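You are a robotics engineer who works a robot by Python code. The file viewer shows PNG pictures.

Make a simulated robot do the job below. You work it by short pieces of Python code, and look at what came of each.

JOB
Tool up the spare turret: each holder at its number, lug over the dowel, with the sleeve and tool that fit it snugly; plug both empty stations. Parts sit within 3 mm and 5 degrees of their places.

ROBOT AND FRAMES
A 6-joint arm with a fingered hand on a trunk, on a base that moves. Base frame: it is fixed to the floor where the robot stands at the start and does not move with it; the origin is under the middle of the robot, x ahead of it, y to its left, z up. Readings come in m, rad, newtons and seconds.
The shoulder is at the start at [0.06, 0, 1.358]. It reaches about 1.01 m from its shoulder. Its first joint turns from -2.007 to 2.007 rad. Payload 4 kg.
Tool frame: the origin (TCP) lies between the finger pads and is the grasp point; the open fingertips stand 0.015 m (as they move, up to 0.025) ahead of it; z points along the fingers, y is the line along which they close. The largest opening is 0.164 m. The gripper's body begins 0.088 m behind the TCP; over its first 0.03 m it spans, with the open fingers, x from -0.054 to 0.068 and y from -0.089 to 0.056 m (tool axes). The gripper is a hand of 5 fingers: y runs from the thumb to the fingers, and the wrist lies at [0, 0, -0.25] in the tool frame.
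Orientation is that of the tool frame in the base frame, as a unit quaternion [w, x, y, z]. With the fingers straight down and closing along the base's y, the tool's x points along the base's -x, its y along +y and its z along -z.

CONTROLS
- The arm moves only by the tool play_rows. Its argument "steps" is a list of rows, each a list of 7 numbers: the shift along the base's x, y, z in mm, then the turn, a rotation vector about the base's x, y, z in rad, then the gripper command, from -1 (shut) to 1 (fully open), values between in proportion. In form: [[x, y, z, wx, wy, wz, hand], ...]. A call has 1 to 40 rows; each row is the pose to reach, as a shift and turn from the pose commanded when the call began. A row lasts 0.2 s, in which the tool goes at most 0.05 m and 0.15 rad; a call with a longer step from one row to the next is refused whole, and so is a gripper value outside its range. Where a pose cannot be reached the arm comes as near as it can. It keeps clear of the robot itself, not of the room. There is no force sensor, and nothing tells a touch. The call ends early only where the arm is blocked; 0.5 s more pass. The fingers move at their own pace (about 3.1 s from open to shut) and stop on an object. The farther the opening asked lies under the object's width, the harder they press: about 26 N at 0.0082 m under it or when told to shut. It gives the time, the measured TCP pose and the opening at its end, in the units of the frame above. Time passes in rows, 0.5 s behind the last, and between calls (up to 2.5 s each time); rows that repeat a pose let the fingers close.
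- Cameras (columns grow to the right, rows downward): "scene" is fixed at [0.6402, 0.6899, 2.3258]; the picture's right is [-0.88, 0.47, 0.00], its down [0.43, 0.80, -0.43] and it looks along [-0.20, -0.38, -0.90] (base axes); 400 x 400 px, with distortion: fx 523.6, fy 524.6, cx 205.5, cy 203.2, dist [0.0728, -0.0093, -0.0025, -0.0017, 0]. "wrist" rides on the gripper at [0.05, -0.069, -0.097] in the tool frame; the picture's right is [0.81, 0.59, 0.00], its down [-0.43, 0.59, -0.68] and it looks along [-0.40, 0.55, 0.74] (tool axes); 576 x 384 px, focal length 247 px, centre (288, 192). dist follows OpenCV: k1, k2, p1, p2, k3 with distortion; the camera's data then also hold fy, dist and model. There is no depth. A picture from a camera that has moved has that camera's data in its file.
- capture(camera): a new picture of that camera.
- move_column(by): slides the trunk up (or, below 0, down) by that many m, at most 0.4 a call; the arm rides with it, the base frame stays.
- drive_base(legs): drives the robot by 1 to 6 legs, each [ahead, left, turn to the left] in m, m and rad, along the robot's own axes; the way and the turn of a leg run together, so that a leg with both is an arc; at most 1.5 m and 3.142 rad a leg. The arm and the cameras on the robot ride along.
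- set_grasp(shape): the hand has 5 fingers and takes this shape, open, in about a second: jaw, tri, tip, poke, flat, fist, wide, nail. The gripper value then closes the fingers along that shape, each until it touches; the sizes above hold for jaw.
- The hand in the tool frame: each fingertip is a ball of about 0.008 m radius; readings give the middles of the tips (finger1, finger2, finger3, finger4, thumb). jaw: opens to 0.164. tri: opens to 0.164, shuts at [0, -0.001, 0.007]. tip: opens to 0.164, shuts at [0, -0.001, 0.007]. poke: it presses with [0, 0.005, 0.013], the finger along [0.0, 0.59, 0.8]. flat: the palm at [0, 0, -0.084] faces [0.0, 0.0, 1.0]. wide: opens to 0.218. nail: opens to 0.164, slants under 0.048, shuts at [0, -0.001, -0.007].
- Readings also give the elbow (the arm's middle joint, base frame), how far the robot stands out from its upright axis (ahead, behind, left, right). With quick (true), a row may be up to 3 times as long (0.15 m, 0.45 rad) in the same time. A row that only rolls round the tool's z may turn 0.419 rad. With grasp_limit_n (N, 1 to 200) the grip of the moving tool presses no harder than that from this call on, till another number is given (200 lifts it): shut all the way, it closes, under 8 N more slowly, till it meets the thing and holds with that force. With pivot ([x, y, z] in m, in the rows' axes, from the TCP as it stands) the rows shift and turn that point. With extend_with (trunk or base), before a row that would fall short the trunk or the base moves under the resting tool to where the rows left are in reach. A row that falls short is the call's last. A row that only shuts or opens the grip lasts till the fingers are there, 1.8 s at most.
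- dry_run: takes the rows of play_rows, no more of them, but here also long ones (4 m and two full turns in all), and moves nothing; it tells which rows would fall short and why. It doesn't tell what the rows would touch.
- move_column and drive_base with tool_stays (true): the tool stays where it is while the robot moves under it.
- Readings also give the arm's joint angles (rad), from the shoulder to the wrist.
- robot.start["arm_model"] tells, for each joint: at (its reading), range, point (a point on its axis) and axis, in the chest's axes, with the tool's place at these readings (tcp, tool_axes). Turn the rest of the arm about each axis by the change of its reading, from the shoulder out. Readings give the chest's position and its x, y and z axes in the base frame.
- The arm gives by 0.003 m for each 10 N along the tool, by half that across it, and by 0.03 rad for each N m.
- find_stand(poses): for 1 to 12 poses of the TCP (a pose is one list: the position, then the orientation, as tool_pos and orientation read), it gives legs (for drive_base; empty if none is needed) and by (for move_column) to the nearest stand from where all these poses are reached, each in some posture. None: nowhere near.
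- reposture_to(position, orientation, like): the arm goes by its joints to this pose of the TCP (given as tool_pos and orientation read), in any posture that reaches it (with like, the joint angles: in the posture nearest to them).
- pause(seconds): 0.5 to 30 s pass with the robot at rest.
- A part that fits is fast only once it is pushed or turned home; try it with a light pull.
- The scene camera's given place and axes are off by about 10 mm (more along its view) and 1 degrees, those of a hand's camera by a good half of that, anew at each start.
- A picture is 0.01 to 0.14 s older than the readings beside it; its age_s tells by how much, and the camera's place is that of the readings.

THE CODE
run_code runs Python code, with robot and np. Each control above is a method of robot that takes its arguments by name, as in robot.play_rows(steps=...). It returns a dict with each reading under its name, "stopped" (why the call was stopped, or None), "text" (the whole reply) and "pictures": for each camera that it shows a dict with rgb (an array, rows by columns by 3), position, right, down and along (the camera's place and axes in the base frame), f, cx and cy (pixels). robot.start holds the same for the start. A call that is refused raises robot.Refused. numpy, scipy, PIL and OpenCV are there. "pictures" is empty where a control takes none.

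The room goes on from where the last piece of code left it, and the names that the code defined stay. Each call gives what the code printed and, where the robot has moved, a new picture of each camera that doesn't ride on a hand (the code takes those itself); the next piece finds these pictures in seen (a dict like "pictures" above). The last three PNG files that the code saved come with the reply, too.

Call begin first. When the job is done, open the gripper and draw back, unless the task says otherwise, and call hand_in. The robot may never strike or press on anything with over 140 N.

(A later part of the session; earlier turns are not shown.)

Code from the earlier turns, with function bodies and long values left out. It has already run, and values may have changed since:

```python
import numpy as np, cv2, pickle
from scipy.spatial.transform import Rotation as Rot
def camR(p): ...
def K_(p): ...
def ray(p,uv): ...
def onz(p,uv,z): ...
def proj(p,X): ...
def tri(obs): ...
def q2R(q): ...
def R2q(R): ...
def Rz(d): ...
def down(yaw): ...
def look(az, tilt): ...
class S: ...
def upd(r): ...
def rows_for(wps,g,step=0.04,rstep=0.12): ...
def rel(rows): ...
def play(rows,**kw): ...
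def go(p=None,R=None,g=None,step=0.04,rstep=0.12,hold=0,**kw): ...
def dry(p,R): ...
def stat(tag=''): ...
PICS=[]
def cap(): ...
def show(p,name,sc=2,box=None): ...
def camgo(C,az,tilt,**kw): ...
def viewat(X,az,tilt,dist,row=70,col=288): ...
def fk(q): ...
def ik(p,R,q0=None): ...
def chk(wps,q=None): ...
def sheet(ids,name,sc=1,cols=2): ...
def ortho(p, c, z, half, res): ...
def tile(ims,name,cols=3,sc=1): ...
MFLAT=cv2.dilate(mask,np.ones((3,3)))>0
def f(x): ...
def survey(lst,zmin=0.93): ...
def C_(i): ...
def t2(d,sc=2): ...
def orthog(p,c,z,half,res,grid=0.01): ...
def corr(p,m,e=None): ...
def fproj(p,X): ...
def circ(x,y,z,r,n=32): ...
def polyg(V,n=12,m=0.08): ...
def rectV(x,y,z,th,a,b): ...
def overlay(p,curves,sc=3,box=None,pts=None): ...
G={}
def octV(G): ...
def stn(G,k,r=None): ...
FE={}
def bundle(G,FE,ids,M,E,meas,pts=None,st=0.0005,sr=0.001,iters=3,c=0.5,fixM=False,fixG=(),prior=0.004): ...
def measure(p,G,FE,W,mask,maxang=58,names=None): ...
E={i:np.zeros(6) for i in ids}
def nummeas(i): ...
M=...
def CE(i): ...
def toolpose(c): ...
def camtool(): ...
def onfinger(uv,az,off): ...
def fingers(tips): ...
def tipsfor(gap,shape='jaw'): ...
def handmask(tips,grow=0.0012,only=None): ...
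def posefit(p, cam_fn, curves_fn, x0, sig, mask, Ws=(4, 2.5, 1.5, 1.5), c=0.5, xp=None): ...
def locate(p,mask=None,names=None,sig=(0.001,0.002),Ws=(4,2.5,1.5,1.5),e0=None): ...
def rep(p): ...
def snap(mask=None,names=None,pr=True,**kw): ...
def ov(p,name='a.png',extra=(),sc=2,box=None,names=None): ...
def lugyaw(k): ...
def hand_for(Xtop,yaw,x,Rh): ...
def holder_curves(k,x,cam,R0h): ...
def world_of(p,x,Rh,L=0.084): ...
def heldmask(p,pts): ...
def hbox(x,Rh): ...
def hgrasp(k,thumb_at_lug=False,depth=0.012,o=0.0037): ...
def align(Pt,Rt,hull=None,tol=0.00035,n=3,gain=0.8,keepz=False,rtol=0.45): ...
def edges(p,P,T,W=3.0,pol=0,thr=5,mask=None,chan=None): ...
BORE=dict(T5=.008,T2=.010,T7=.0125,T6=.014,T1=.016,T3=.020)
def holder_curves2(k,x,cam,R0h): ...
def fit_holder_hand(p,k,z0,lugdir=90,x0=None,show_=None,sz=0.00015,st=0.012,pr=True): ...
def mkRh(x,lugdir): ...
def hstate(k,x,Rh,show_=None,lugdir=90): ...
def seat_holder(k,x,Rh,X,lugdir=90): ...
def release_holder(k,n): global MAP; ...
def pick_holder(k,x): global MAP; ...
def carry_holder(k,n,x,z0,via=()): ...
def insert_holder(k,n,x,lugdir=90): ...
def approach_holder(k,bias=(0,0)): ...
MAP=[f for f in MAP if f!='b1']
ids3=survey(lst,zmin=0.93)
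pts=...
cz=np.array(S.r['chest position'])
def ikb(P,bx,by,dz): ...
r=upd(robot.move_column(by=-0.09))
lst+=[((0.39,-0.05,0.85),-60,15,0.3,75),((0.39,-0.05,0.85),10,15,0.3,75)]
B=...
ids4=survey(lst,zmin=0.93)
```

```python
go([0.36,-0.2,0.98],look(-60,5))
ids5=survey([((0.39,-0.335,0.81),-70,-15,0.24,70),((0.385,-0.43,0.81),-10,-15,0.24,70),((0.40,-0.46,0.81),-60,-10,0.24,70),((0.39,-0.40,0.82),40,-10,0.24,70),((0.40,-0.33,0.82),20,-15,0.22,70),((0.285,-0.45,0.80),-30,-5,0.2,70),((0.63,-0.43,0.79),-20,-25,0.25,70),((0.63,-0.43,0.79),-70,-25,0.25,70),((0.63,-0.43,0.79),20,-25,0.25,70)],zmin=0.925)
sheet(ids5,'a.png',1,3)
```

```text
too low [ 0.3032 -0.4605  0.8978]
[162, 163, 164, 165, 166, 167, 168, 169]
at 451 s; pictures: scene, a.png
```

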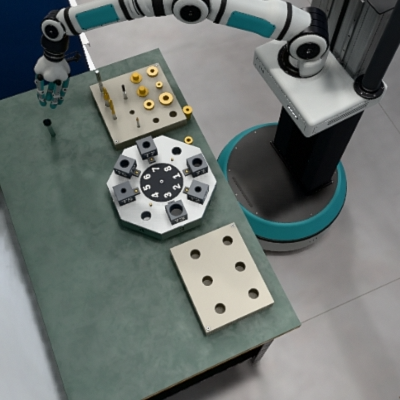

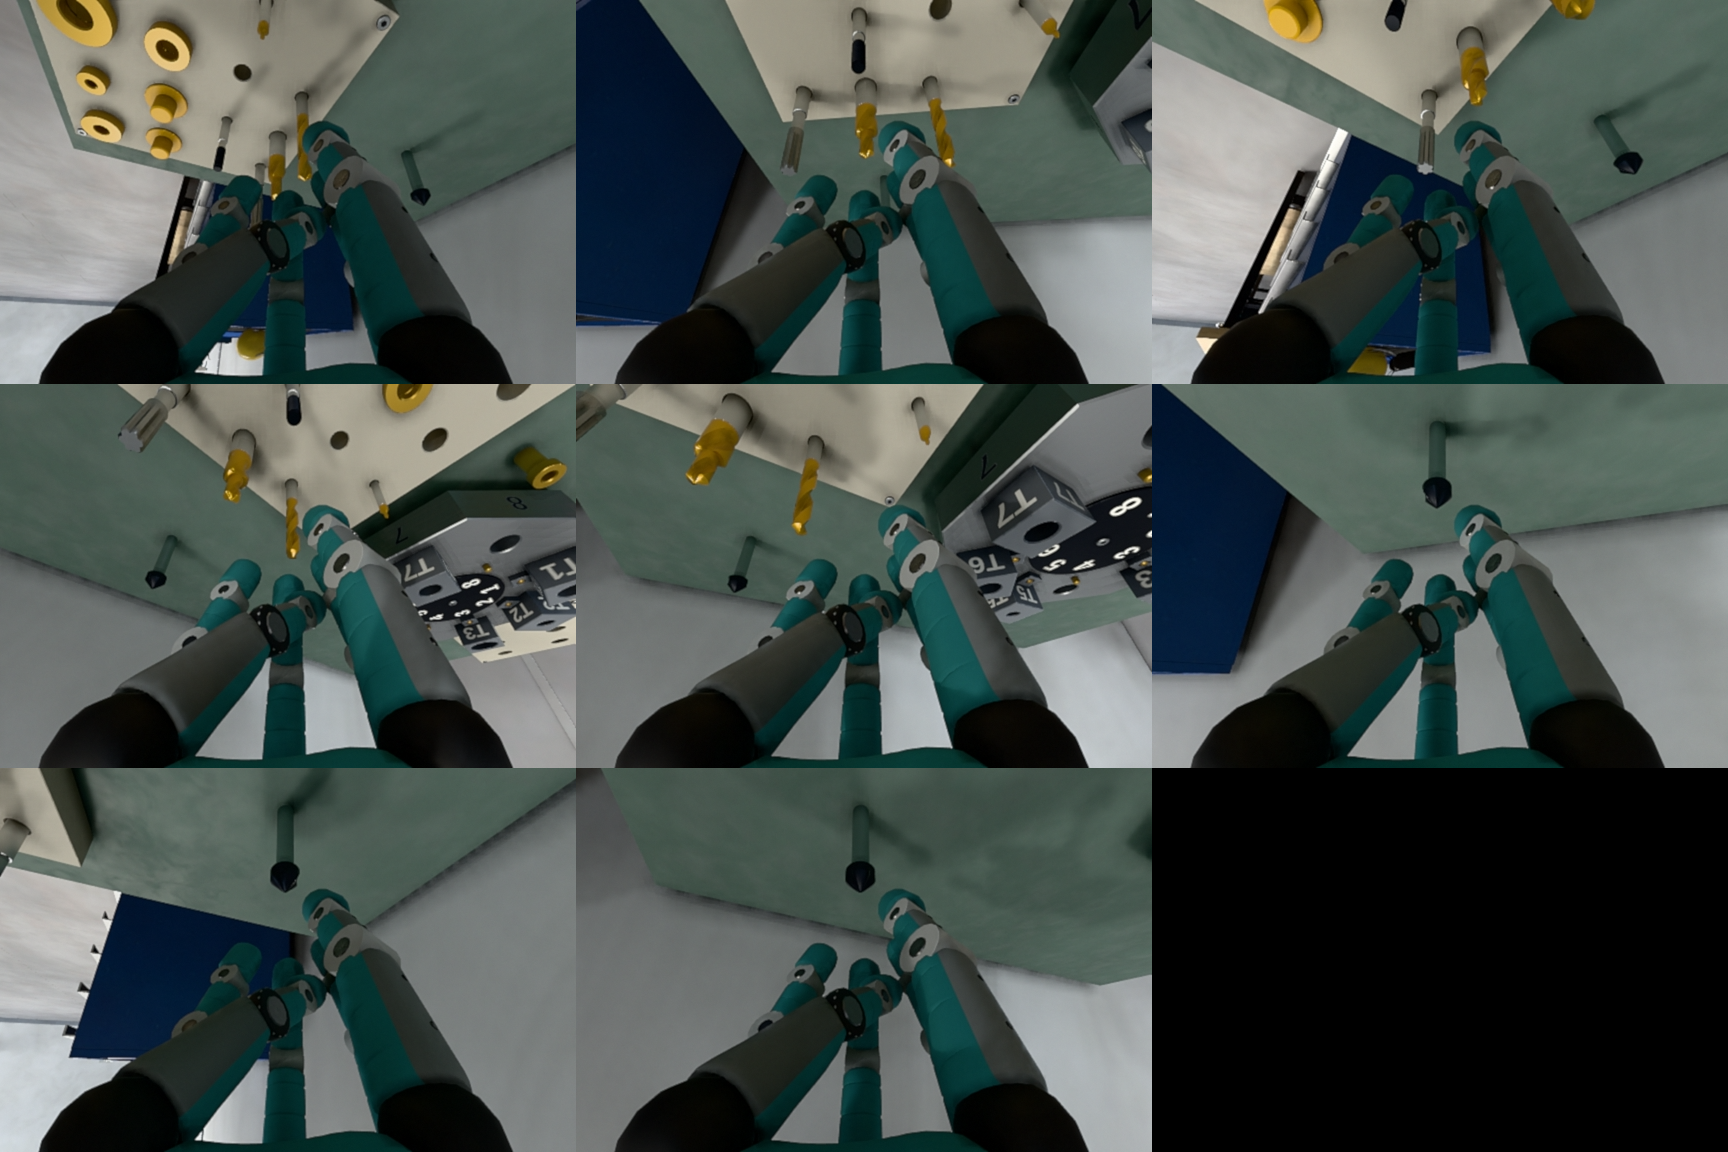

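```python
h11=r'''
BOXES=[]  # (x,y,th,a,b,z0,z1)
def setboxes():
    BOXES.clear()
    for k in BORE: BOXES.append((*G[k][:2],G[k][3],0.027,0.027,G[k][2]-0.042,G[k][2]))
    x,y,z,th,a=G['tur']
    for j in range(4): BOXES.append((x,y,th+j*np.pi/4,a,a*np.tan(np.pi/8),0.75,z))
CYLS={}
def occluded(P,C):
    occ=np.zeros(len(P),bool);D=C-P;L=np.linalg.norm(D,axis=1);D=D/L[:,None]
    for x,y,th,a,b,z0,z1 in BOXES:
        c,s=np.cos(th),np.sin(th);Rm=np.array([[c,s,0],[-s,c,0],[0,0,1]])
        o=(P-[x,y,(z0+z1)/2])@Rm.T;d=D@Rm.T;d=np.where(abs(d)<1e-9,1e-9,d)
        own=(abs(o)<np.array([a,b,(z1-z0)/2])+0.003).all(1)
        h=np.array([a,b,(z1-z0)/2])+(0.002 if z0>0.8 else 0)
        t1=(-h-o)/d;t2=(h-o)/d;tn=np.minimum(t1,t2).max(1);tf=np.maximum(t1,t2).min(1)
        occ|=(tn<tf)&(tf>0)&~(own&(P[:,2]>z1-0.004))
    for k,cs in CYLS.items():
        for x,y,r,z0,z1 in cs:
            own=(np.hypot(P[:,0]-x,P[:,1]-y)<r+0.002)&(P[:,2]>z1-0.003)
            for z in np.linspace(z0,z1,max(2,int((z1-z0)/0.006))):
                t=(z-P[:,2])/D[:,2];Q=P+D*t[:,None];occ|=(t>0)&(np.hypot(Q[:,0]-x,Q[:,1]-y)<r+0.001)&~own
    return occ
def visible(P,c,maxang):
    d=P-c['position'];d/=np.linalg.norm(d,axis=1,keepdims=True)
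    vis=(d@c['along']>0.3)&(-d[:,2]>np.cos(np.radians(maxang)))
    if vis.any(): vis&=~occluded(P,c['position'])
    return vis
def measure(p,G,FE,W,mask,maxang=58,names=None):
    out=[]
    for f in (names or FE):
        if FE[f][2] is None: continue
        P,T=FE[f][0](G);vis=visible(P,p,maxang)
        if not vis.any(): continue
        ok,o,n,b=edges(p,P,T,W,FE[f][2],4,mask,FE[f][3] if len(FE[f])>3 else None); ok&=vis
        if ok.sum()>=4: out.append((f,np.where(ok)[0],o[ok],n[ok],np.minimum(b[ok]/15,1)))
    return out
def locate(p,mask=None,names=None,sig=(0.0008,0.0015),Ws=(3,2.5,1.5,1.5),e0=None):
    mask=handmask(p['tips']) if mask is None else mask
    e0=S.e0 if e0 is None else e0
    c0=corr(p,M,e0);cur=[]
    for f in (names or MAP):
        P,T=FE[f][0](G);sel=visible(P,c0,66)
        if sel.any(): cur.append((P,T,FE[f][2],sel,None,1.,FE[f][3] if len(FE[f])>3 else None))
    e,info=posefit(p,lambda e:corr(p,M,e),lambda e,c:cur,e0,[sig[0]]*3+[sig[1]]*3,mask,Ws)
    p['e']=e;p['cam']=corr(p,M,e);p['tp'],p['tR']=toolpose(p['cam']);p['info']=info
    return p
'''
open('h11.py','w').write(h11); exec(h11)
for k in BORE:
    G[k][2]=0.866;G[k][4]=BORE[k]+0.00005
    FE[k+'sq']=(lambda G,k=k:polyg(rectV(*G[k][:4],G['hw'][0],G['hw'][0]),10,0.1),[k,'hw'],0)
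    FE[k+'b']=(lambda G,k=k:circ(G[k][0],G[k][1],G[k][2]-0.001,G[k][4],24),[k],1,'log')
FE['oct']=(lambda G:polyg(octV(G),14,0.05),['tur'],0)
setboxes()
MAP=[f for f in FE if FE[f][2] is not None and f not in('b1','b2','b3','b5','b6','b7')]
idsn=ids3+ids4+ids5[:5]
for i in idsn: locate(PICS[i],MFLAT,sig=(0.002,0.003),Ws=(4,3,2,1.5));E[i]=PICS[i]['e'].copy()
print(np.mean([E[i] for i in ids3],0)*1000,np.mean([E[i] for i in ids4+ids5[:5]],0)*1000)
fixG=[k for k in G if k not in BORE]
FEs={f:FE[f] for f in MAP}
for W,c in((2.5,0.6),(2,0.5),(1.5,0.4)):
    meas={i:measure(corr(PICS[i],M,E[i]),G,FEs,W,MFLAT) for i in idsn}
    _,allr,sd=bundle(G,FEs,idsn,M.copy(),E,meas,c=c,fixM=True,fixG=fixG,st=0.0008,sr=0.0012)
    r=np.concatenate(list(allr.values()));print(W,len(r),np.median(abs(r)))
for k in BORE:
    n=int(k[1]);print(k,G[k],'off mm',np.round((G[k][:3]-stn(G,n))*1000,2),'yaw off',np.round((np.degrees(G[k][3])-lugyaw(n)+180)%360-180,2),np.round(sd[k]*1000,2))
print(np.mean([E[i] for i in ids3],0)*1000,np.mean([E[i] for i in ids4+ids5[:5]],0)*1000)
setboxes()
```

```text
[-0.7628 -0.2668  0.1814 -0.3976 -2.0857  1.0861] [ 0.0338 -0.322  -0.0104  0.9611 -1.3876  1.0253]
2.5 6684 0.2614407854761648
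2 6653 0.2551071959478212
1.5 6470 0.23826625803175186
T5 [ 0.5189 -0.0605  0.866   3.06    0.0077] off mm [ 0.34 -0.03 42.76] yaw off -0.03 [0.06 0.06 0.11 2.39 0.04]
T2 [0.313  0.0454 0.8658 5.4166 0.0098] off mm [-0.49  0.61 42.55] yaw off -0.0 [0.06 0.06 0.1  2.43 0.04]
T7 [ 0.3842 -0.1755  0.8663  1.4824  0.0122] off mm [ 0.04 -0.81 43.08] yaw off -0.41 [0.04 0.05 0.07 2.03 0.03]
T6 [ 0.4754 -0.1458  0.8659  2.2666  0.0138] off mm [ 0.42 -0.41 42.69] yaw off -0.49 [0.05 0.06 0.09 2.12 0.04]
T1 [ 0.2698 -0.0401  0.8661  6.2005  0.0159] off mm [-0.07  0.11 42.88] yaw off -0.09 [0.05 0.05 0.11 2.38 0.04]
T3 [0.4048 0.0749 0.8659 4.6159 0.0199] off mm [ 0.4   0.82 42.67] yaw off -0.88 [0.05 0.06 0.1  2.05 0.04]
[-0.252  -0.2849  0.3193 -0.3634 -0.8741  0.3234] [ 0.4195 -0.0528  0.0479  0.0291 -0.1454  0.4303]
at 451 s; pictures: none, as the robot has not moved
```

```python
TL=dict(ream=(0.4095,-0.4936),big=(0.415,-0.4302),drill=(0.4213,-0.3661),tap=(0.3514,-0.4248),cen=(0.3616,-0.2965),cs=(0.6325,-0.431))
for i in ids5[5:]: E[i]=np.array([0.0004,0,0,0,0,0.0004])
def side(c,xy,z0,z1,hw=0.018,res=0.0002):
    d=np.r_[np.array(xy)-c['position'][:2],0];d/=np.linalg.norm(d);u=np.array([d[1],-d[0],0])
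    t=np.arange(-hw,hw,res)+res/2;z=np.arange(z1,z0,-res)
    X=np.r_[xy,0]+t[None,:,None]*u+z[:,None,None]*np.array([0,0,1.])
    uv=fproj(c,X).astype(np.float32);im=cv2.remap(c['rgb'],uv[...,0],uv[...,1],cv2.INTER_CUBIC)
    im=(255*(im/255.)**0.75).astype(np.uint8)
    for zz in np.arange(np.ceil(z0*100)/100,z1,0.01): im[min(int((z1-zz)/res),len(z)-1),:(14 if round(zz*100)%5==0 else 6)]=(255,0,0)
    for tt in np.arange(-0.015,0.016,0.005): im[-8:,int((tt+hw)/res)]=(255,0,0)
    return im
vw=dict(ream=(25,163),big=(25,163),drill=(28,163),tap=(25,163),cen=(24,165),cs=(167,168))
tile([side(CE(vw[k][j]),TL[k],0.745,0.905,0.015) for k in TL for j in range(2)],'a.png',12)
PL=dict(p1=(0.2815,-0.484),p2=(0.287,-0.420))
tile([side(CE(i),PL[k],0.77,0.83,0.025) for k,i in(('p1',162),('p1',29),('p2',162),('p2',29),('p2',30))]+[side(CE(i),G[k][:2],0.74,0.80,0.025) for k,i in(('sE',165),('sF',20),('sF',8),('sC',29),('sB',29))],'b.png',5)
```

```text
Traceback (most recent call last):
  File "code53", line 14, in <module>
    tile([side(CE(vw[k][j]),TL[k],0.745,0.905,0.015) for k in TL for j in range(2)],'a.png',12)
          ~~~~^^^^^^^^^^^^^^^^^^^^^^^^^^^^^^^^^^^^^^
  File "code53", line 11, in side
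    for tt in np.arange(-0.015,0.016,0.005): im[-8:,int((tt+hw)/res)]=(255,0,0)
                                             ~~^^^^^^^^^^^^^^^^^^^^^^
IndexError: index 150 is out of bounds for axis 1 with size 150
at 451 s; pictures: none, as the robot has not moved
```

```python
def side(c,xy,z0,z1,hw=0.018,res=0.0002):
    d=np.r_[np.array(xy)-c['position'][:2],0];d/=np.linalg.norm(d);u=np.array([d[1],-d[0],0])
    t=(np.arange(int(round(2*hw/res)))+0.5)*res-hw;z=z1-np.arange(int(round((z1-z0)/res)))*res
    X=np.r_[xy,0]+t[None,:,None]*u+z[:,None,None]*np.array([0,0,1.])
    uv=fproj(c,X).astype(np.float32);im=cv2.remap(c['rgb'],uv[...,0],uv[...,1],cv2.INTER_CUBIC)
    im=(255*(im/255.)**0.75).astype(np.uint8)
    for zz in np.arange(np.ceil(z0*100)/100,z1,0.01): im[min(int((z1-zz)/res),len(z)-1),:(14 if round(zz*100)%5==0 else 6)]=(255,0,0)
    for tt in np.arange(-0.01,0.011,0.005): im[-8:,int((tt+hw)/res)]=(255,0,0)
    return im
tile([side(CE(vw[k][j]),TL[k],0.745,0.905,0.015) for k in TL for j in range(2)],'a.png',12)
PL=dict(p1=(0.2815,-0.484),p2=(0.287,-0.420))
tile([side(CE(i),PL[k],0.76,0.84,0.03) for k,i in(('p1',162),('p1',29),('p2',162),('p2',29),('p2',30))]+[side(CE(i),G[k][:2],0.735,0.815,0.03) for k,i in(('sE',165),('sF',144),('sF',8),('sC',29),('sB',29))],'b.png',5)
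```

```text
at 451 s; pictures: a.png, b.png
```

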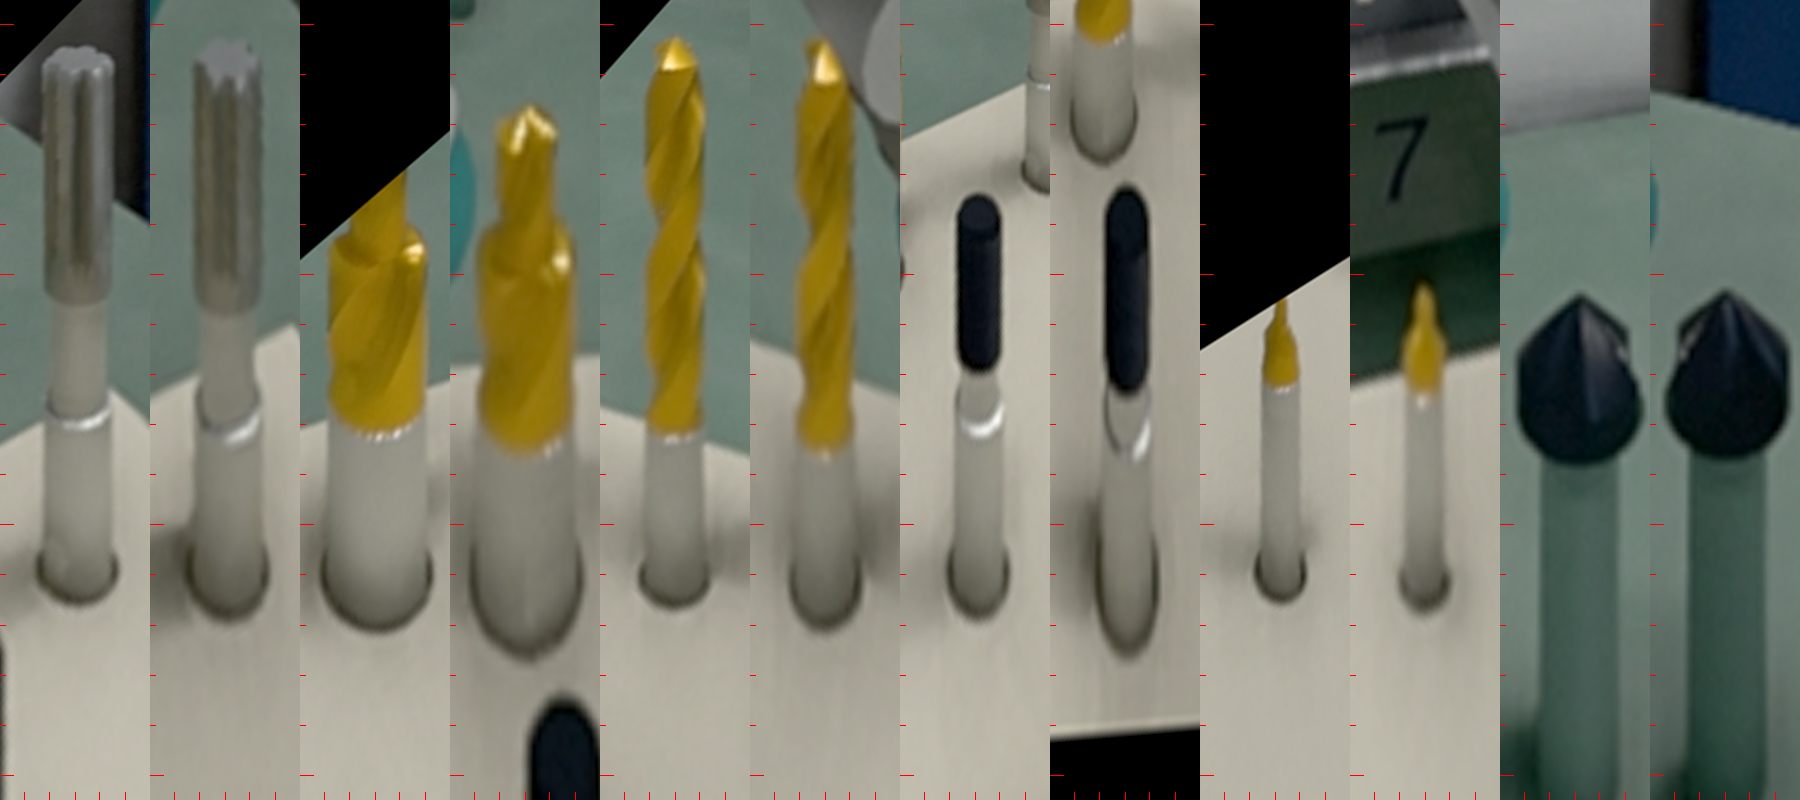

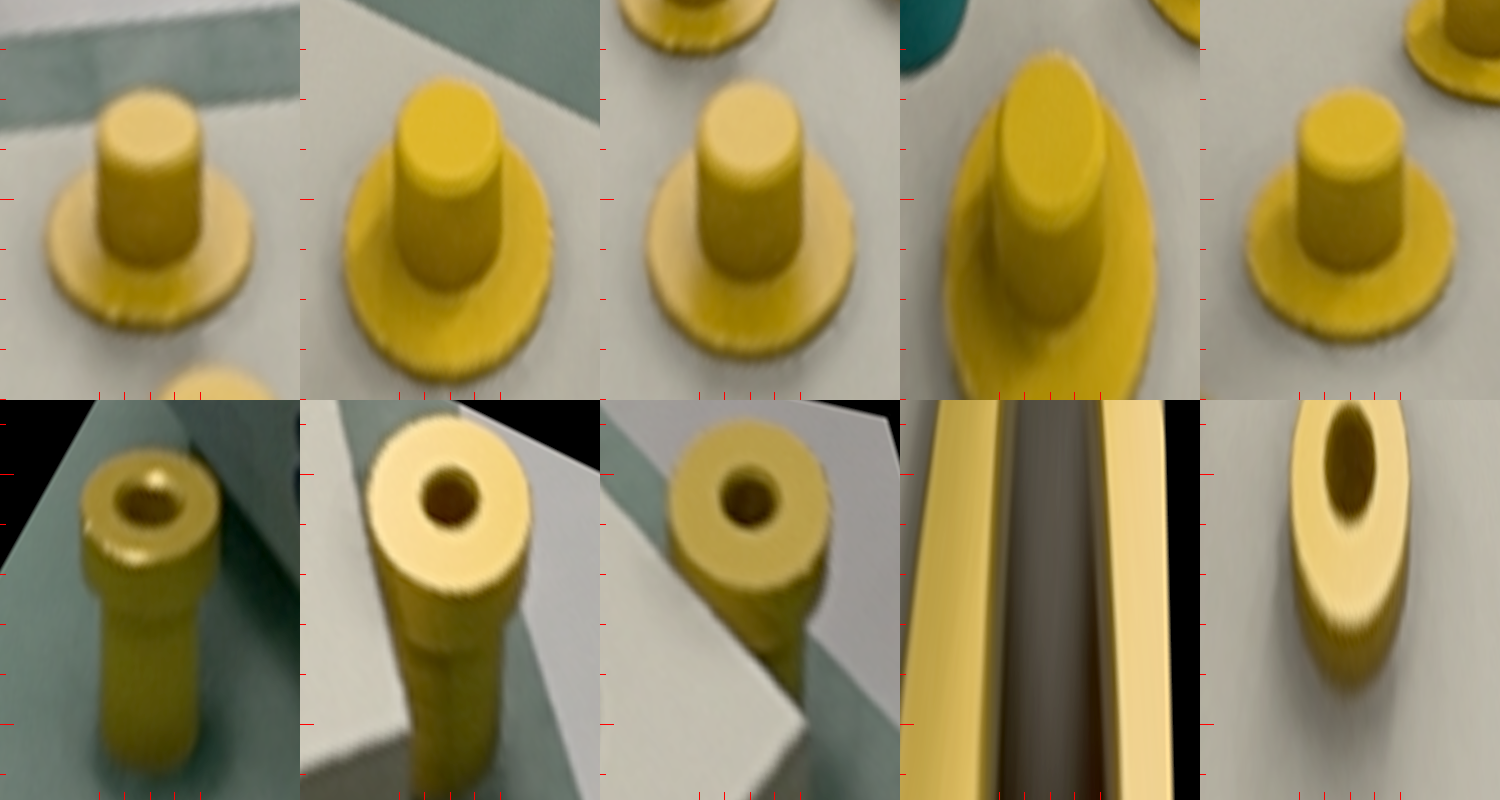

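```python
h12=r'''
def sleeve_cyl(k,x,y,z): return [(x,y,SF[k],z-0.012,z),(x,y,SF[k]-0.004,z-0.045,z-0.012)]
def hand_spheres(gap,shape='jaw'):
    F=fingers(tipsfor(gap,shape));ex=[]
    for z in(-0.105,-0.13,-0.16,-0.19):
        for a in np.arange(10)*np.pi/5: ex.append((0.04*np.cos(a),0.04*np.sin(a),z,0.019))
    ex+=[(0,0,-0.103,0.019),(0.02,0,-0.103,0.019),(-0.02,0,-0.103,0.019),(0,0.02,-0.103,0.019),(0,-0.02,-0.103,0.019)]
    for z in(-0.105,-0.125,-0.145): ex+=[(0.05,-0.069,z,0.021),(0.035,-0.048,z-0.01,0.021)]
    return np.vstack([F,ex])
def clearance(P,R,gap,shape='jaw',skip=(),sp=None,boxes=True):
    s=hand_spheres(gap,shape) if sp is None else sp;X=R.apply(s[:,:3])+P;best=(9,None)
    for k,cs in CYLS.items():
        if k in skip: continue
        for x,y,r,z0,z1 in cs:
            a=np.hypot(X[:,0]-x,X[:,1]-y)-r;b=np.maximum(z0-X[:,2],X[:,2]-z1)
            d=(np.hypot(np.maximum(a,0),np.maximum(b,0))+np.minimum(np.maximum(a,b),0)-s[:,3]).min()
            if d<best[0]: best=(d,k)
    for j,(x,y,th,a,b,z0,z1) in enumerate(BOXES+TRAYS):
        nm=(list(BORE)+['tur']*4+['htray','stray','table'])[j]
        if nm in skip: continue
        c,sn=np.cos(th),np.sin(th);o=abs((X-[x,y,(z0+z1)/2])@np.array([[c,sn,0],[-sn,c,0],[0,0,1]]).T)-[a,b,(z1-z0)/2]
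        d=(np.linalg.norm(np.maximum(o,0),axis=1)+np.minimum(o.max(1),0)-s[:,3]).min()
        if d<best[0]: best=(d,nm)
    return best
def scanyaw(P,gaps,shape='jaw',skip=(),yaws=range(-250,80,6),up=0.12):
    sp=np.vstack([hand_spheres(g,shape) for g in gaps]);out=[]
    for y in yaws:
        c=min((clearance(np.array(P)+[0,0,dz],down(y),0,skip=skip,sp=sp) for dz in np.arange(0,up,0.012)),key=lambda t:t[0]);out.append((y,round(c[0]*1000,1),c[1]))
    return out
def best(out,n=8): return sorted(out,key=lambda t:-t[1])[:n]
# ---- round parts: segs = [(r, s0, s1)] with s the distance down the axis from the reference point
def axis_of(x):
    a=np.array([x[3],x[4],1.]);return a/np.linalg.norm(a)
def rayhit_spheres(C,P,F,grow):
    D=P-C;L=np.linalg.norm(D,axis=1);D=D/L[:,None];c=F[:,:3]-C;t=D@c.T
    d2=(c**2).sum(1)[None]-t**2
    return ((d2<(F[:,3]+grow)**2)&(t<L[:,None]+0.003)).any(1)
def selfocc(C,P,o,a,segs,eps=0.0004):
    occ=np.zeros(len(P),bool);D=C-P
    ts=np.linspace(0.004,0.9,90)[None,:,None];Q=P[:,None]+D[:,None]*ts-o;s=Q@a;rr=np.linalg.norm(Q-s[...,None]*a,axis=2)
    for r,s0,s1 in segs: occ|=((rr<r-eps)&(s>s0+eps)&(s<s1-eps)).any(1)
    return occ
def round_curves(x,C,part,sgn=1):
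    o=x[:3];a=axis_of(x)*np.array([1,1,sgn]);v=C-o;v=v-(v@a)*a;dc=np.linalg.norm(v);v/=dc;u=np.cross(a,v);out=[]
    for cv in part['curves']:
        if cv[0]=='c':
            _,r,s,a0,a1,n,wt,pol=cv;an=np.radians(np.linspace(a0,a1,n))[:,None]
            P=o+a*s+r*(v*np.cos(an)-u*np.sin(an));T=-v*np.sin(an)-u*np.cos(an)
            out.append((P,T,pol,wt))
        else:
            _,r,s0,s1,n,wt=cv;ca=r/dc;sa=np.sqrt(1-ca*ca);s=np.linspace(s0,s1,n)[:,None]
            for sg in(1,-1): out.append((o+a*s+r*(v*ca+sg*u*sa),np.tile(a,(n,1)),0,wt))
    return out
def fit_round(p,part,xp,sig,x0=None,show_=None,Ws=(4,3,2,1.5,1.5),box=(200,70,380,250),pr=True,sc=5):
    ct=camtool();ct['rgb']=p['rgb'];C=ct['position'];F=fingers(p['tips']);x0=np.array(xp if x0 is None else x0,float);cache={}
    def cur(x,cam):
        cs=round_curves(x,C,part);key=tuple(np.round(x*np.array([2e3,2e3,2e3,100,100])).astype(int))
        if cache.get('x') is None or abs(cache['x']-x).max()>1e-5:
            cache['x']=x.copy();cache['sel']=[~rayhit_spheres(C,c[0],F,0.0005)&~selfocc(C,c[0],x[:3],axis_of(x),part['segs']) for c in cs]
        return [(c[0],c[1],c[2],s,None,c[3]) for c,s in zip(cs,cache['sel'])]
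    x,info=posefit(p,lambda x:ct,cur,x0,sig,None,Ws,xp=xp)
    if show_: show(overlay(ct,[c[0][c[3]] for c in cur(x,ct)],sc,box,info['O']),show_,1)
    tip=x[:3]+axis_of(x)*part['L']
    if pr: print('  in hand ref',np.round(x[:3]*1000,2),'tilt',np.round(np.degrees(x[3:]),2),'tip',np.round(tip*1000,2),'n',info['n'],info['inl'],'med %.2f'%info['med'],'sd',np.round(info['sd'][:3]*1000,2),np.round(np.degrees(info['sd'][3:]),2))
    return x
def sleeve_part(k):
    R=SF[k];rb=R-0.004;L=0.045
    return dict(L=L,segs=[(R,0,0.012),(rb,0.012,L)],curves=[('c',R-0.0002,0.0002,95,265,26,1.,0),('c',R-0.0003,0.0002,-70,70,16,0.4,0),('c',SB[k]+0.0007,0.0002,0,345,24,0.4,0),
        ('l',R,0.002,0.010,5,1.),('c',R-0.0001,0.0118,-65,65,16,0.5,0),('l',rb,0.018,L-0.003,14,1.),('c',rb-0.0005,L-0.0003,-62,62,16,1.,0)])
'''
open('h12.py','w').write(h12); exec(h12)
SF=dict(A=.0196,B=.0116,C=.0236,D=.0176,E=.0136,F=.0161);SB=dict(A=.007,B=.004,C=.010,D=.008,E=.006,F=.005)
TRAYS=[(*G['htray'][[0,1,3,4,5]],0.75,G['htray'][2]),(*G['stray'][[0,1,3,4,5]],0.75,G['stray'][2]),(0.55,-0.03,-0.081,0.4,0.6,0.7,0.7503)]
for k in SF: CYLS['s'+k]=sleeve_cyl(k,*G['s'+k][:3])
for k,v in PL.items(): CYLS[k]=[(*v,0.0205,0.790,0.794),(*v,0.0105,0.79,0.815)]
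TT=dict(ream=(.0070,.893),big=(.0098,.884),drill=(.006,.897),tap=(.005,.863),cen=(.004,.849),cs=(.0125,.846))
for k,v in TL.items(): CYLS[k]=[(*v,TT[k][0],0.752,TT[k][1])]
for k in SF:
    z=0.7904+0.0155 if k in 'ABCD' else 0.7949-0.006+0.007
    print(k,best(scanyaw([*G['s'+k][:2],z],[2*SF[k]+0.007,2*SF[k]],skip=('s'+k,)+(('stray',) if k in 'ABCD' else ())),9))
```

```text
A [(-166, np.float64(11.4), 'sB'), (-232, np.float64(10.5), 'p1'), (-160, np.float64(10.5), 'p1'), (-88, np.float64(10.5), 'p1'), (-16, np.float64(10.5), 'p1'), (56, np.float64(9.6), 'p1'), (-172, np.float64(9.5), 'sB'), (-238, np.float64(9.1), 'sB'), (-94, np.float64(9.1), 'sB')]
B [(-10, np.float64(7.7), 'sA'), (-4, np.float64(7.5), 'sA'), (-166, np.float64(6.2), 'sC'), (2, np.float64(6.1), 'p2'), (-16, np.float64(5.7), 'sC'), (-172, np.float64(5.0), 'sC'), (-232, np.float64(4.9), 'sA'), (-160, np.float64(4.9), 'sA'), (-88, np.float64(4.9), 'sA')]
C [(-244, np.float64(9.3), 'sD'), (-172, np.float64(9.3), 'sD'), (-100, np.float64(9.3), 'sD'), (-28, np.float64(9.3), 'sD'), (44, np.float64(9.3), 'sD'), (-22, np.float64(8.2), 'sB'), (-238, np.float64(6.4), 'sB'), (-166, np.float64(6.4), 'sB'), (-94, np.float64(6.4), 'sB')]
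D [(14, np.float64(7.7), 'p2'), (-202, np.float64(6.3), 'p2'), (-130, np.float64(6.3), 'p2'), (-58, np.float64(6.3), 'p2'), (8, np.float64(5.7), 'sC'), (-124, np.float64(5.6), 'sC'), (-196, np.float64(4.9), 'sC'), (-52, np.float64(4.9), 'sC'), (20, np.float64(4.9), 'sC')]
E [(-196, np.float64(-14.2), 'tur'), (-202, np.float64(-15.3), 'tur'), (-124, np.float64(-16.4), 'tur'), (-52, np.float64(-16.4), 'tur'), (20, np.float64(-16.4), 'tur'), (-190, np.float64(-16.5), 'tur'), (-118, np.float64(-16.5), 'tur'), (-46, np.float64(-16.5), 'tur'), (26, np.float64(-16.5), 'tur')]
F [(-220, np.float64(-10.0), 'stray'), (-214, np.float64(-10.0), 'stray'), (-208, np.float64(-10.0), 'stray'), (-202, np.float64(-10.0), 'stray'), (-196, np.float64(-10.0), 'stray'), (-190, np.float64(-10.0), 'stray'), (-184, np.float64(-10.0), 'stray'), (-178, np.float64(-10.0), 'stray'), (-172, np.float64(-10.0), 'stray')]
at 451 s; pictures: none, as the robot has not moved
```

```python
for k,v in PL.items():
    G[k]=np.array([v[0],v[1],0.7935,0.0205]);FE[k]=(lambda G,k=k:circ(*G[k][:4],28),[k],0)
idp=[2,3,4,5,26,27,28,29,30,162,164]
FEs={f:FE[f] for f in('p1','p2','stray','sh1','sh2','sh3','soA','soB','soC','soD','siA','siB','siC','siD')}
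Ec={i:E[i].copy() for i in idp}
for W in(3,2,1.5):
    meas={i:measure(corr(PICS[i],M,Ec[i]),G,FEs,W,MFLAT,45) for i in idp}
    _,allr,sd=bundle(G,FEs,idp,M.copy(),Ec,meas,c=0.4,fixM=True,fixG=[k for k in G if k not in PL])
print(G['p1'],G['p2'],sd['p1']*1000)
MAP+=['p1','p2']
for k in PL: PL[k]=tuple(G[k][:2]);CYLS[k]=[(*PL[k],0.0205,0.790,0.7935),(*PL[k],0.0105,0.79,0.815)]
def gcmd(gap): return gap/0.082-1
def safe(P,R,gap=None,shape=None,skip=(),lim=0.004):
    sp=hand_spheres(0.082*(1+S.g) if gap is None else gap,shape or S.r['shape'].replace('flat','jaw'));m=(9,None)
    for p,r,_ in rows_for([(P,R)],0,0.012,0.1):
        c=clearance(p,r,0,skip=skip,sp=sp)
        if c[0]<m[0]: m=c
    c=chk([(P,R)]);assert c[1]>0.03 and c[2]<1e-3,c
    assert m[0]>lim,m
    return m
def sgo(P,R=None,skip=(),lim=0.004,**kw):
    R=S.cR if R is None else R;safe(np.array(P,float),R,skip=skip,lim=lim);return go(P,R,**kw)
go([0.55,-0.38,0.98],down(-50));go([0.30,-0.356,0.96],down(-58))
upd(robot.set_grasp(shape='jaw'));go(g=gcmd(2*SF['D']+0.007),hold=1)
P=np.r_[G['sD'][:2],0.8056];R=down(-58)
sgo(P+[0,0,0.02],R,step=0.02,hold=1);p=align(P+[0,0,0.02],R,tol=0.0006)
sgo(S.cp+[0,0,-0.018],skip=('sD','stray'),step=0.005,hold=1);p=align(P+[0,0,0.002],R,n=1,tol=0.0006);ov(p);stat()
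xp=np.r_[p['tR'].inv().apply(G['sD'][:3]-p['tp']),0,0];print(xp*1000)
x=fit_round(p,sleeve_part('D'),xp,[0.002,0.002,0.002,0.003,0.003],show_='b.png')
```

```text
[ 0.282  -0.484   0.792   0.0212] [ 0.2869 -0.42    0.7935  0.0208] [0.0828 0.0949 0.272  0.0492]
  pic 170 inl 107 off mm [ 0.74 -0.9  -2.01] deg [0.05 0.27 0.16]
  pic 171 inl 101 off mm [-0.27 -0.89 -0.94] deg [-0.18 -0.11  0.15]
  pic 172 inl 96 off mm [0.22 0.34 0.29] deg [-0.18 -0.14  0.16]
  pic 173 inl 90 off mm [0.58 0.18 0.45] deg [-0.19 -0.08  0.11]
  pic 174 inl 90 off mm [-0.27 -0.23  0.01] deg [ 0.07  0.38 -0.41]
 pos [ 0.293  -0.3548  0.8076] err mm [ 1.6  0.2 -2. ] rot err deg [-0.34  0.37  0.03] gap 0.0423 j [0.503, 0.705, 0.0, 1.916, -0.003, 0.525, -1.051] t 464.5
[0.0368 0.3766 4.7761 0.     0.    ]
  in hand ref [ 1.18 -1.25  2.08] tilt [-0.03 -0.02] tip [ 1.15 -1.27 47.08] n 70 46 med 0.25 sd [0.14 0.19 0.25] [0.16 0.16]
at 465 s; pictures: scene, a.png, b.png
```

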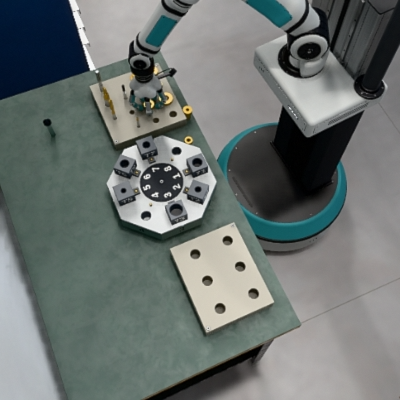

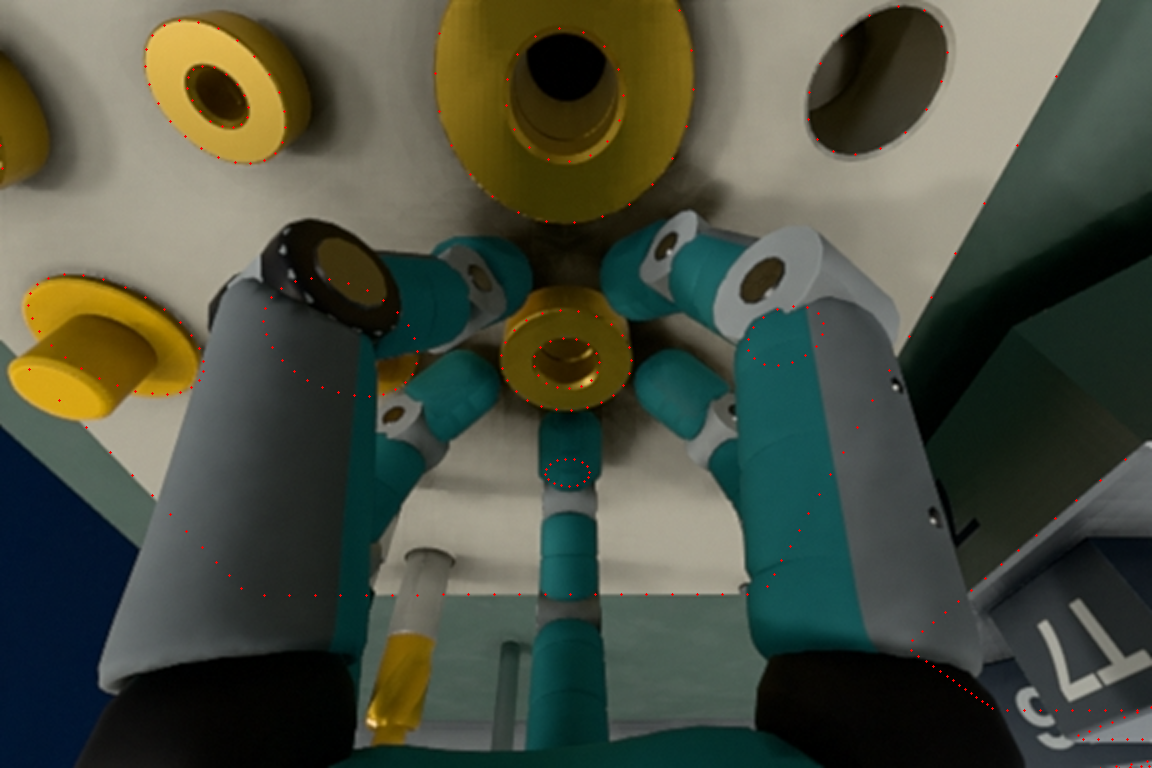

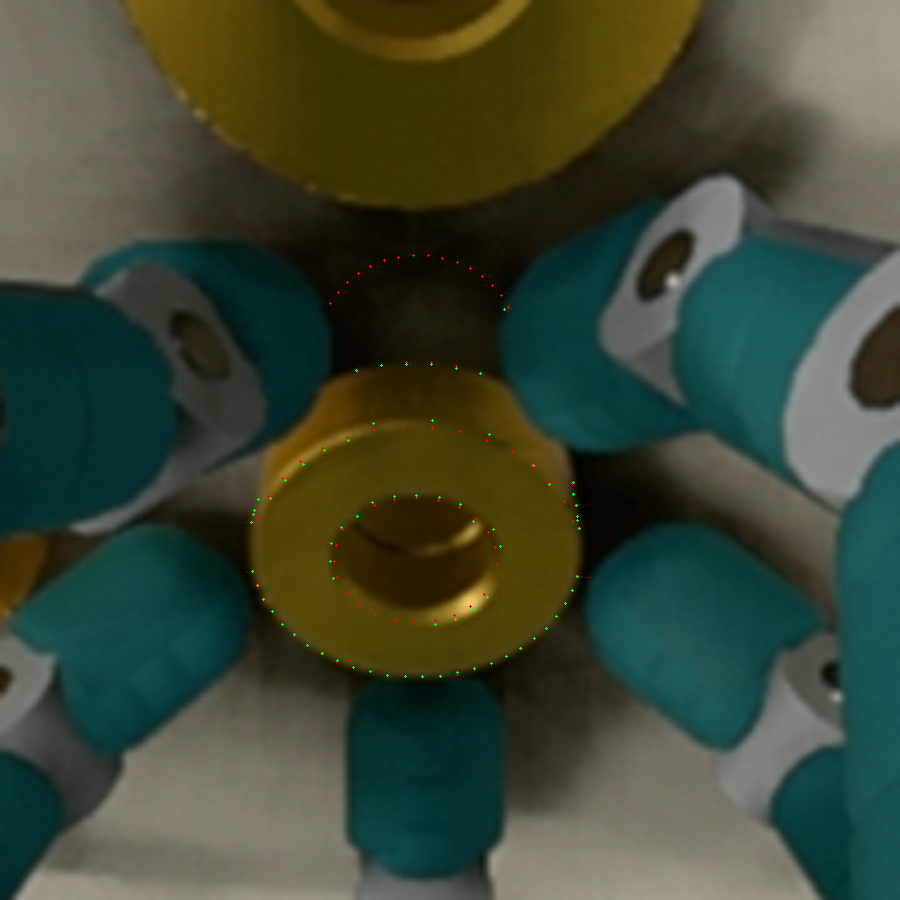

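```python
SF=dict(A=.020,B=.012,C=.024,D=.018,E=.014,F=.0165)
def sleeve_part(k,dR=0,drb=0,L=0.045):
    R=SF[k]+dR;rb=SF[k]-0.0044+drb;c=0.0005
    return dict(L=L,segs=[(R,0,0.012),(rb,0.012,L)],curves=[('c',R-c*0.5,c*0.5,95,265,26,1.,0),('c',R-c*0.5,c*0.5,-70,70,16,0.15,0),('c',SB[k]+0.0007,0.0002,-70,70,12,0.3,0),
        ('l',R,0.002,0.010,5,1.),('c',R,0.0118,-65,65,16,0.6,0),('l',rb,0.018,L-0.003,14,1.),('c',rb-0.0005,L-0.0005,-62,62,16,1.,0)])
for i in(172,173,174):
    p=PICS[i];xp=np.r_[p['tR'].inv().apply(G['sD'][:3]-p['tp']),0,0];print(xp*1000)
    for dR in(-0.0002,0,0.0002):
        pt=sleeve_part('D',dR);pt['curves']=pt['curves'][:5];x=fit_round(p,pt,xp,[0.002,0.002,0.002,0.003,0.003])
```

```text
[-0.0798 -0.3751 23.063   0.      0.    ]
  in hand ref [ 0.33 -0.46 22.21] tilt [-0.01 -0.01] tip [ 0.32 -0.47 67.21] n 48 29 med 0.36 sd [0.22 0.31 0.46] [0.17 0.17]
  in hand ref [-0.08  0.01 23.17] tilt [ 0.   -0.01] tip [-0.08  0.   68.17] n 47 28 med 0.36 sd [0.23 0.34 0.49] [0.17 0.17]
  in hand ref [-0.52  0.54 24.2 ] tilt [ 0.01 -0.01] tip [-0.52  0.53 69.2 ] n 48 28 med 0.40 sd [0.24 0.35 0.51] [0.17 0.17]
[ 0.1717 -0.5801  5.2168  0.      0.    ]
  in hand ref [ 1.04 -1.76  3.31] tilt [0.   0.02] tip [ 1.05 -1.74 48.31] n 59 44 med 0.20 sd [0.16 0.23 0.28] [0.17 0.17]
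  in hand ref [ 0.51 -1.08  4.38] tilt [0.   0.03] tip [ 0.51 -1.06 49.38] n 59 43 med 0.18 sd [0.16 0.23 0.29] [0.17 0.17]
  in hand ref [-0.03 -0.39  5.45] tilt [0.   0.03] tip [-0.03 -0.37 50.45] n 59 45 med 0.16 sd [0.16 0.23 0.29] [0.17 0.17]
[0.0368 0.3766 4.7761 0.     0.    ]
  in hand ref [ 0.68 -0.64  2.96] tilt [0.01 0.01] tip [ 0.69 -0.63 47.96] n 65 44 med 0.19 sd [0.15 0.2  0.26] [0.17 0.17]
  in hand ref [0.15 0.05 4.02] tilt [0.01 0.01] tip [ 0.15  0.06 49.02] n 64 43 med 0.17 sd [0.15 0.2  0.26] [0.17 0.17]
  in hand ref [-0.38  0.72  5.06] tilt [0.01 0.02] tip [-0.37  0.73 50.06] n 64 43 med 0.17 sd [0.15 0.2  0.26] [0.17 0.17]
at 465 s; pictures: none, as the robot has not moved
```

```python
go(S.cp+[0,0,-0.002],hold=1);p=snap();z0=p['tp'][2]-G['sD'][2];print(p['tp'],z0)
MAP=[f for f in MAP if f not in('soD','siD')];CYLS.pop('sD')
go(g=-1,hold=2,grasp_limit_n=15);stat();print(S.r['fingertips'])
p=snap();z0=p['tp'][2]-G['sD'][2];print(z0);part=sleeve_part('D',0.0001)
pt=dict(part,curves=part['curves'][:5]);x=fit_round(p,pt,[0,0,z0,0,0],[0.002,0.002,0.0003,0.01,0.01],show_='a.png')
go(S.cp+[0,0,0.01],step=0.003);go(S.cp+[0,0,0.035],step=0.007);go(S.cp+[0,0,0.03],step=0.015,hold=1);stat();print(S.r['fingertips'])
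p=cap();x=fit_round(p,part,[0,0,z0,0,0],[0.002,0.002,0.0005,0.03,0.03],x0=x,show_='b.png')
```

```text
pic 175 n 123/88 med 0.26 e [ 0.4 -0.8 -0.7  0.7  0.  -1.1] sd [0.1 0.1 0.1 0.6 0.6 0.4] | true-cmd [ 0.7 -0.9 -0.8] [-0.2   0.39 -0.07]
[ 0.2921 -0.3559  0.8067] 0.0039205400152485526
 pos [ 0.2918 -0.3552  0.8071] err mm [ 0.4 -0.2 -0.5] rot err deg [-0.23  0.57  0.09] gap 0.0323 j [0.501, 0.709, 0.0, 1.915, -0.005, 0.524, -1.047] t 466.6
[[0.0208, -0.0065, 0.0063], [0.0133, 0.0183, 0.0056], [-0.0132, 0.0194, 0.0048], [-0.0229, -0.0064, 0.0061], [0.0005, -0.0228, 0.0054]]
pic 176 n 108/81 med 0.22 e [ 0.5 -0.5 -1.4  0.8  0.6  0.2] sd [0.1 0.1 0.1 0.5 0.6 0.4] | true-cmd [ 0.6 -0.9 -1.4] [-0.23  0.54 -0.02]
0.003352534569565968
  in hand ref [-0.68  0.98  3.31] tilt [0.03 0.27] tip [-0.66  1.2  48.31] n 35 23 med 0.30 sd [0.16 0.25 0.26] [0.48 0.49]
 pos [ 0.2927 -0.3565  0.8805] err mm [ 1.3 -1.5 -2.1] rot err deg [-0.29  0.47  0.09] gap 0.0325 j [0.504, 0.545, 0.0, 1.941, -0.003, 0.661, -1.052] t 470.0
[[0.0215, -0.0071, 0.0059], [0.0133, 0.0183, 0.0056], [-0.0132, 0.0189, 0.0056], [-0.0229, -0.0064, 0.0061], [0.0005, -0.0228, 0.0054]]
  in hand ref [-0.85  0.78  3.34] tilt [ 1.45 -0.84] tip [ 0.29  0.12 48.32] n 49 31 med 0.26 sd [0.19 0.31 0.29] [0.28 0.36]
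at 470 s; pictures: scene, a.png, b.png
```

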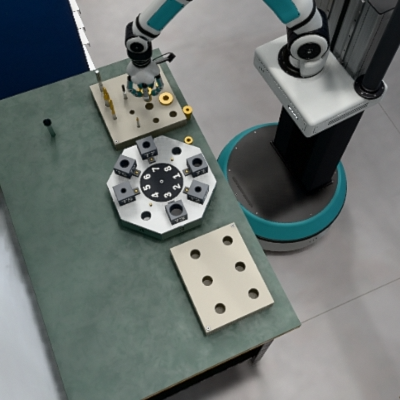

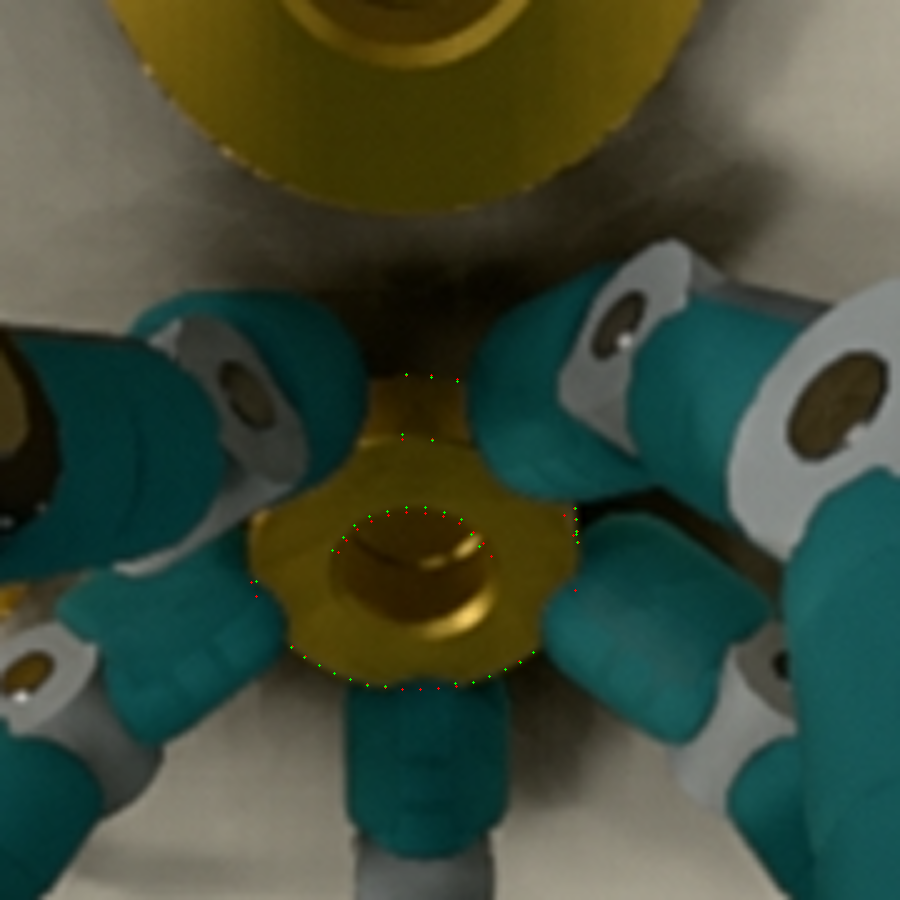

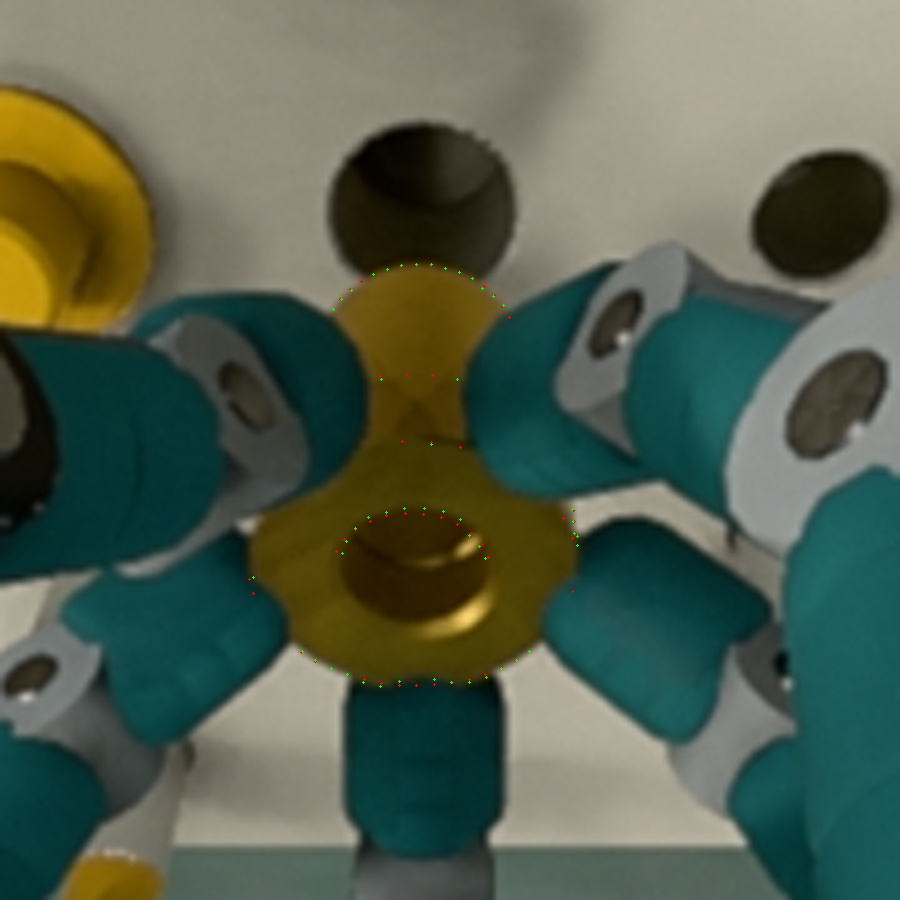

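```python
def sleeve_part(k,dR=0.0001,drb=0,L=0.045):
    R=SF[k]+dR;rb=SF[k]-0.0042+drb;c=0.0005
    return dict(L=L,segs=[(R,0,0.012),(rb,0.012,L)],curves=[('c',R-c*0.5,c*0.5,95,265,26,1.,0),('c',R-c*0.5,c*0.5,-70,70,16,0.15,0),('c',SB[k]+0.0007,0.0002,-70,70,12,0.3,0),
        ('l',R,0.002,0.010,5,1.),('c',R,0.0118,-65,65,16,0.4,0),('l',rb,0.018,L-0.003,14,1.),('c',rb,L-0.0007,-62,62,16,1.,0)])
part=sleeve_part('D');print('expected tilt',np.degrees(PICS[176]['tR'].inv().apply([0,0,-1])[:2]))
x=fit_round(PICS[177],part,[0,0,z0,0,0],[0.002,0.002,0.0005,0.03,0.03],x0=x)
def rhull(x,part):
    a=axis_of(x);return np.vstack([x[:3]+a*s+circ(0,0,0,r,12)[0] for r,s0,s1 in part['segs'] for s in(s0,s1)])
def addhole(nm,p,xy,r,mask):
    z=G['stray'][2]
    cur=lambda v,c:[(*circ(v[0],v[1],z,v[2],24),1,np.ones(24,bool),None,1.)]
    v,info=posefit(p,lambda v:p['cam'],cur,[xy[0],xy[1],r],[0.002,0.002,0.003],mask,Ws=(4,2,1.5))
    G[nm]=v;FE[nm]=(lambda G,k=nm:circ(*G[k][:2],G['stray'][2],G[k][2],20),[nm,'stray'],1);MAP.append(nm);print(nm,v,'dia %.1f'%(v[2]*2000),info['inl'])
p=PICS[177];mk=heldmask(p,rhull(x,part));locate(p,mk);rep(p);addhole('shD',p,G['sD'][:2],0.0148,mk)
def hand_round(Xref,yaw,x):
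    # hand pose that puts the part's reference point at Xref with its axis straight down
    a=axis_of(x);v=np.cross(a,[0,0,1.]);Rc=Rot.from_rotvec(v/max(np.linalg.norm(v),1e-9)*np.arccos(a[2]));R=down(yaw)*Rc
    return np.array(Xref)-R.apply(x[:3]),R
go([S.cp[0],S.cp[1],0.95],step=0.03)
H=G['T6'][:3];xs=[]
for Q,yaw in(([0.36,-0.25,0.95],-10),([H[0],H[1],0.945],40),([H[0],H[1],0.93],40)):
    P,R=hand_round(Q,yaw,x);sgo(P,R,step=0.025,hold=1);p=cap();xs.append(fit_round(p,part,[0,0,z0,0,0],[0.002,0.002,0.0005,0.03,0.03],x0=x,show_='b.png'))
locate(p,heldmask(p,rhull(x,part)));rep(p);ov(p)
```

```text
expected tilt [-0.272   0.4026]
  in hand ref [-0.79  0.7   3.58] tilt [0.75 0.36] tip [-0.2   0.98 48.58] n 50 36 med 0.25 sd [0.19 0.29 0.28] [0.29 0.33]
pic 177 n 199/177 med 0.19 e [ 0.5 -0.8  0.2 -1.4  0.1  0.8] sd [0.1 0.1 0.1 0.4 0.7 0.3] | true-cmd [ 1.2 -2.  -1.7] [-0.17  0.41 -0.02]
shD [ 0.2923 -0.3566  0.0151] dia 30.1 17
  in hand ref [-0.53  0.43  3.03] tilt [0.49 0.33] tip [-0.14  0.7  48.03] n 48 40 med 0.20 sd [0.18 0.26 0.28] [0.26 0.29]
  in hand ref [-0.82  0.41  3.18] tilt [1.07 0.41] tip [ 0.02  0.73 48.18] n 48 33 med 0.26 sd [0.19 0.28 0.29] [0.28 0.32]
  in hand ref [-0.63  0.43  3.14] tilt [0.86 0.27] tip [ 0.04  0.64 48.13] n 48 34 med 0.25 sd [0.19 0.28 0.28] [0.27 0.33]
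pic 180 n 285/233 med 0.29 e [ 1.   0.1 -0.6  2.9  1.9 -0.6] sd [0.1 0.1 0.1 0.5 0.5 0.4] | true-cmd [ 1.1 -1.6 -2. ] [-0.06 -0.15 -0.02]
at 477 s; pictures: scene, b.png, a.png
```

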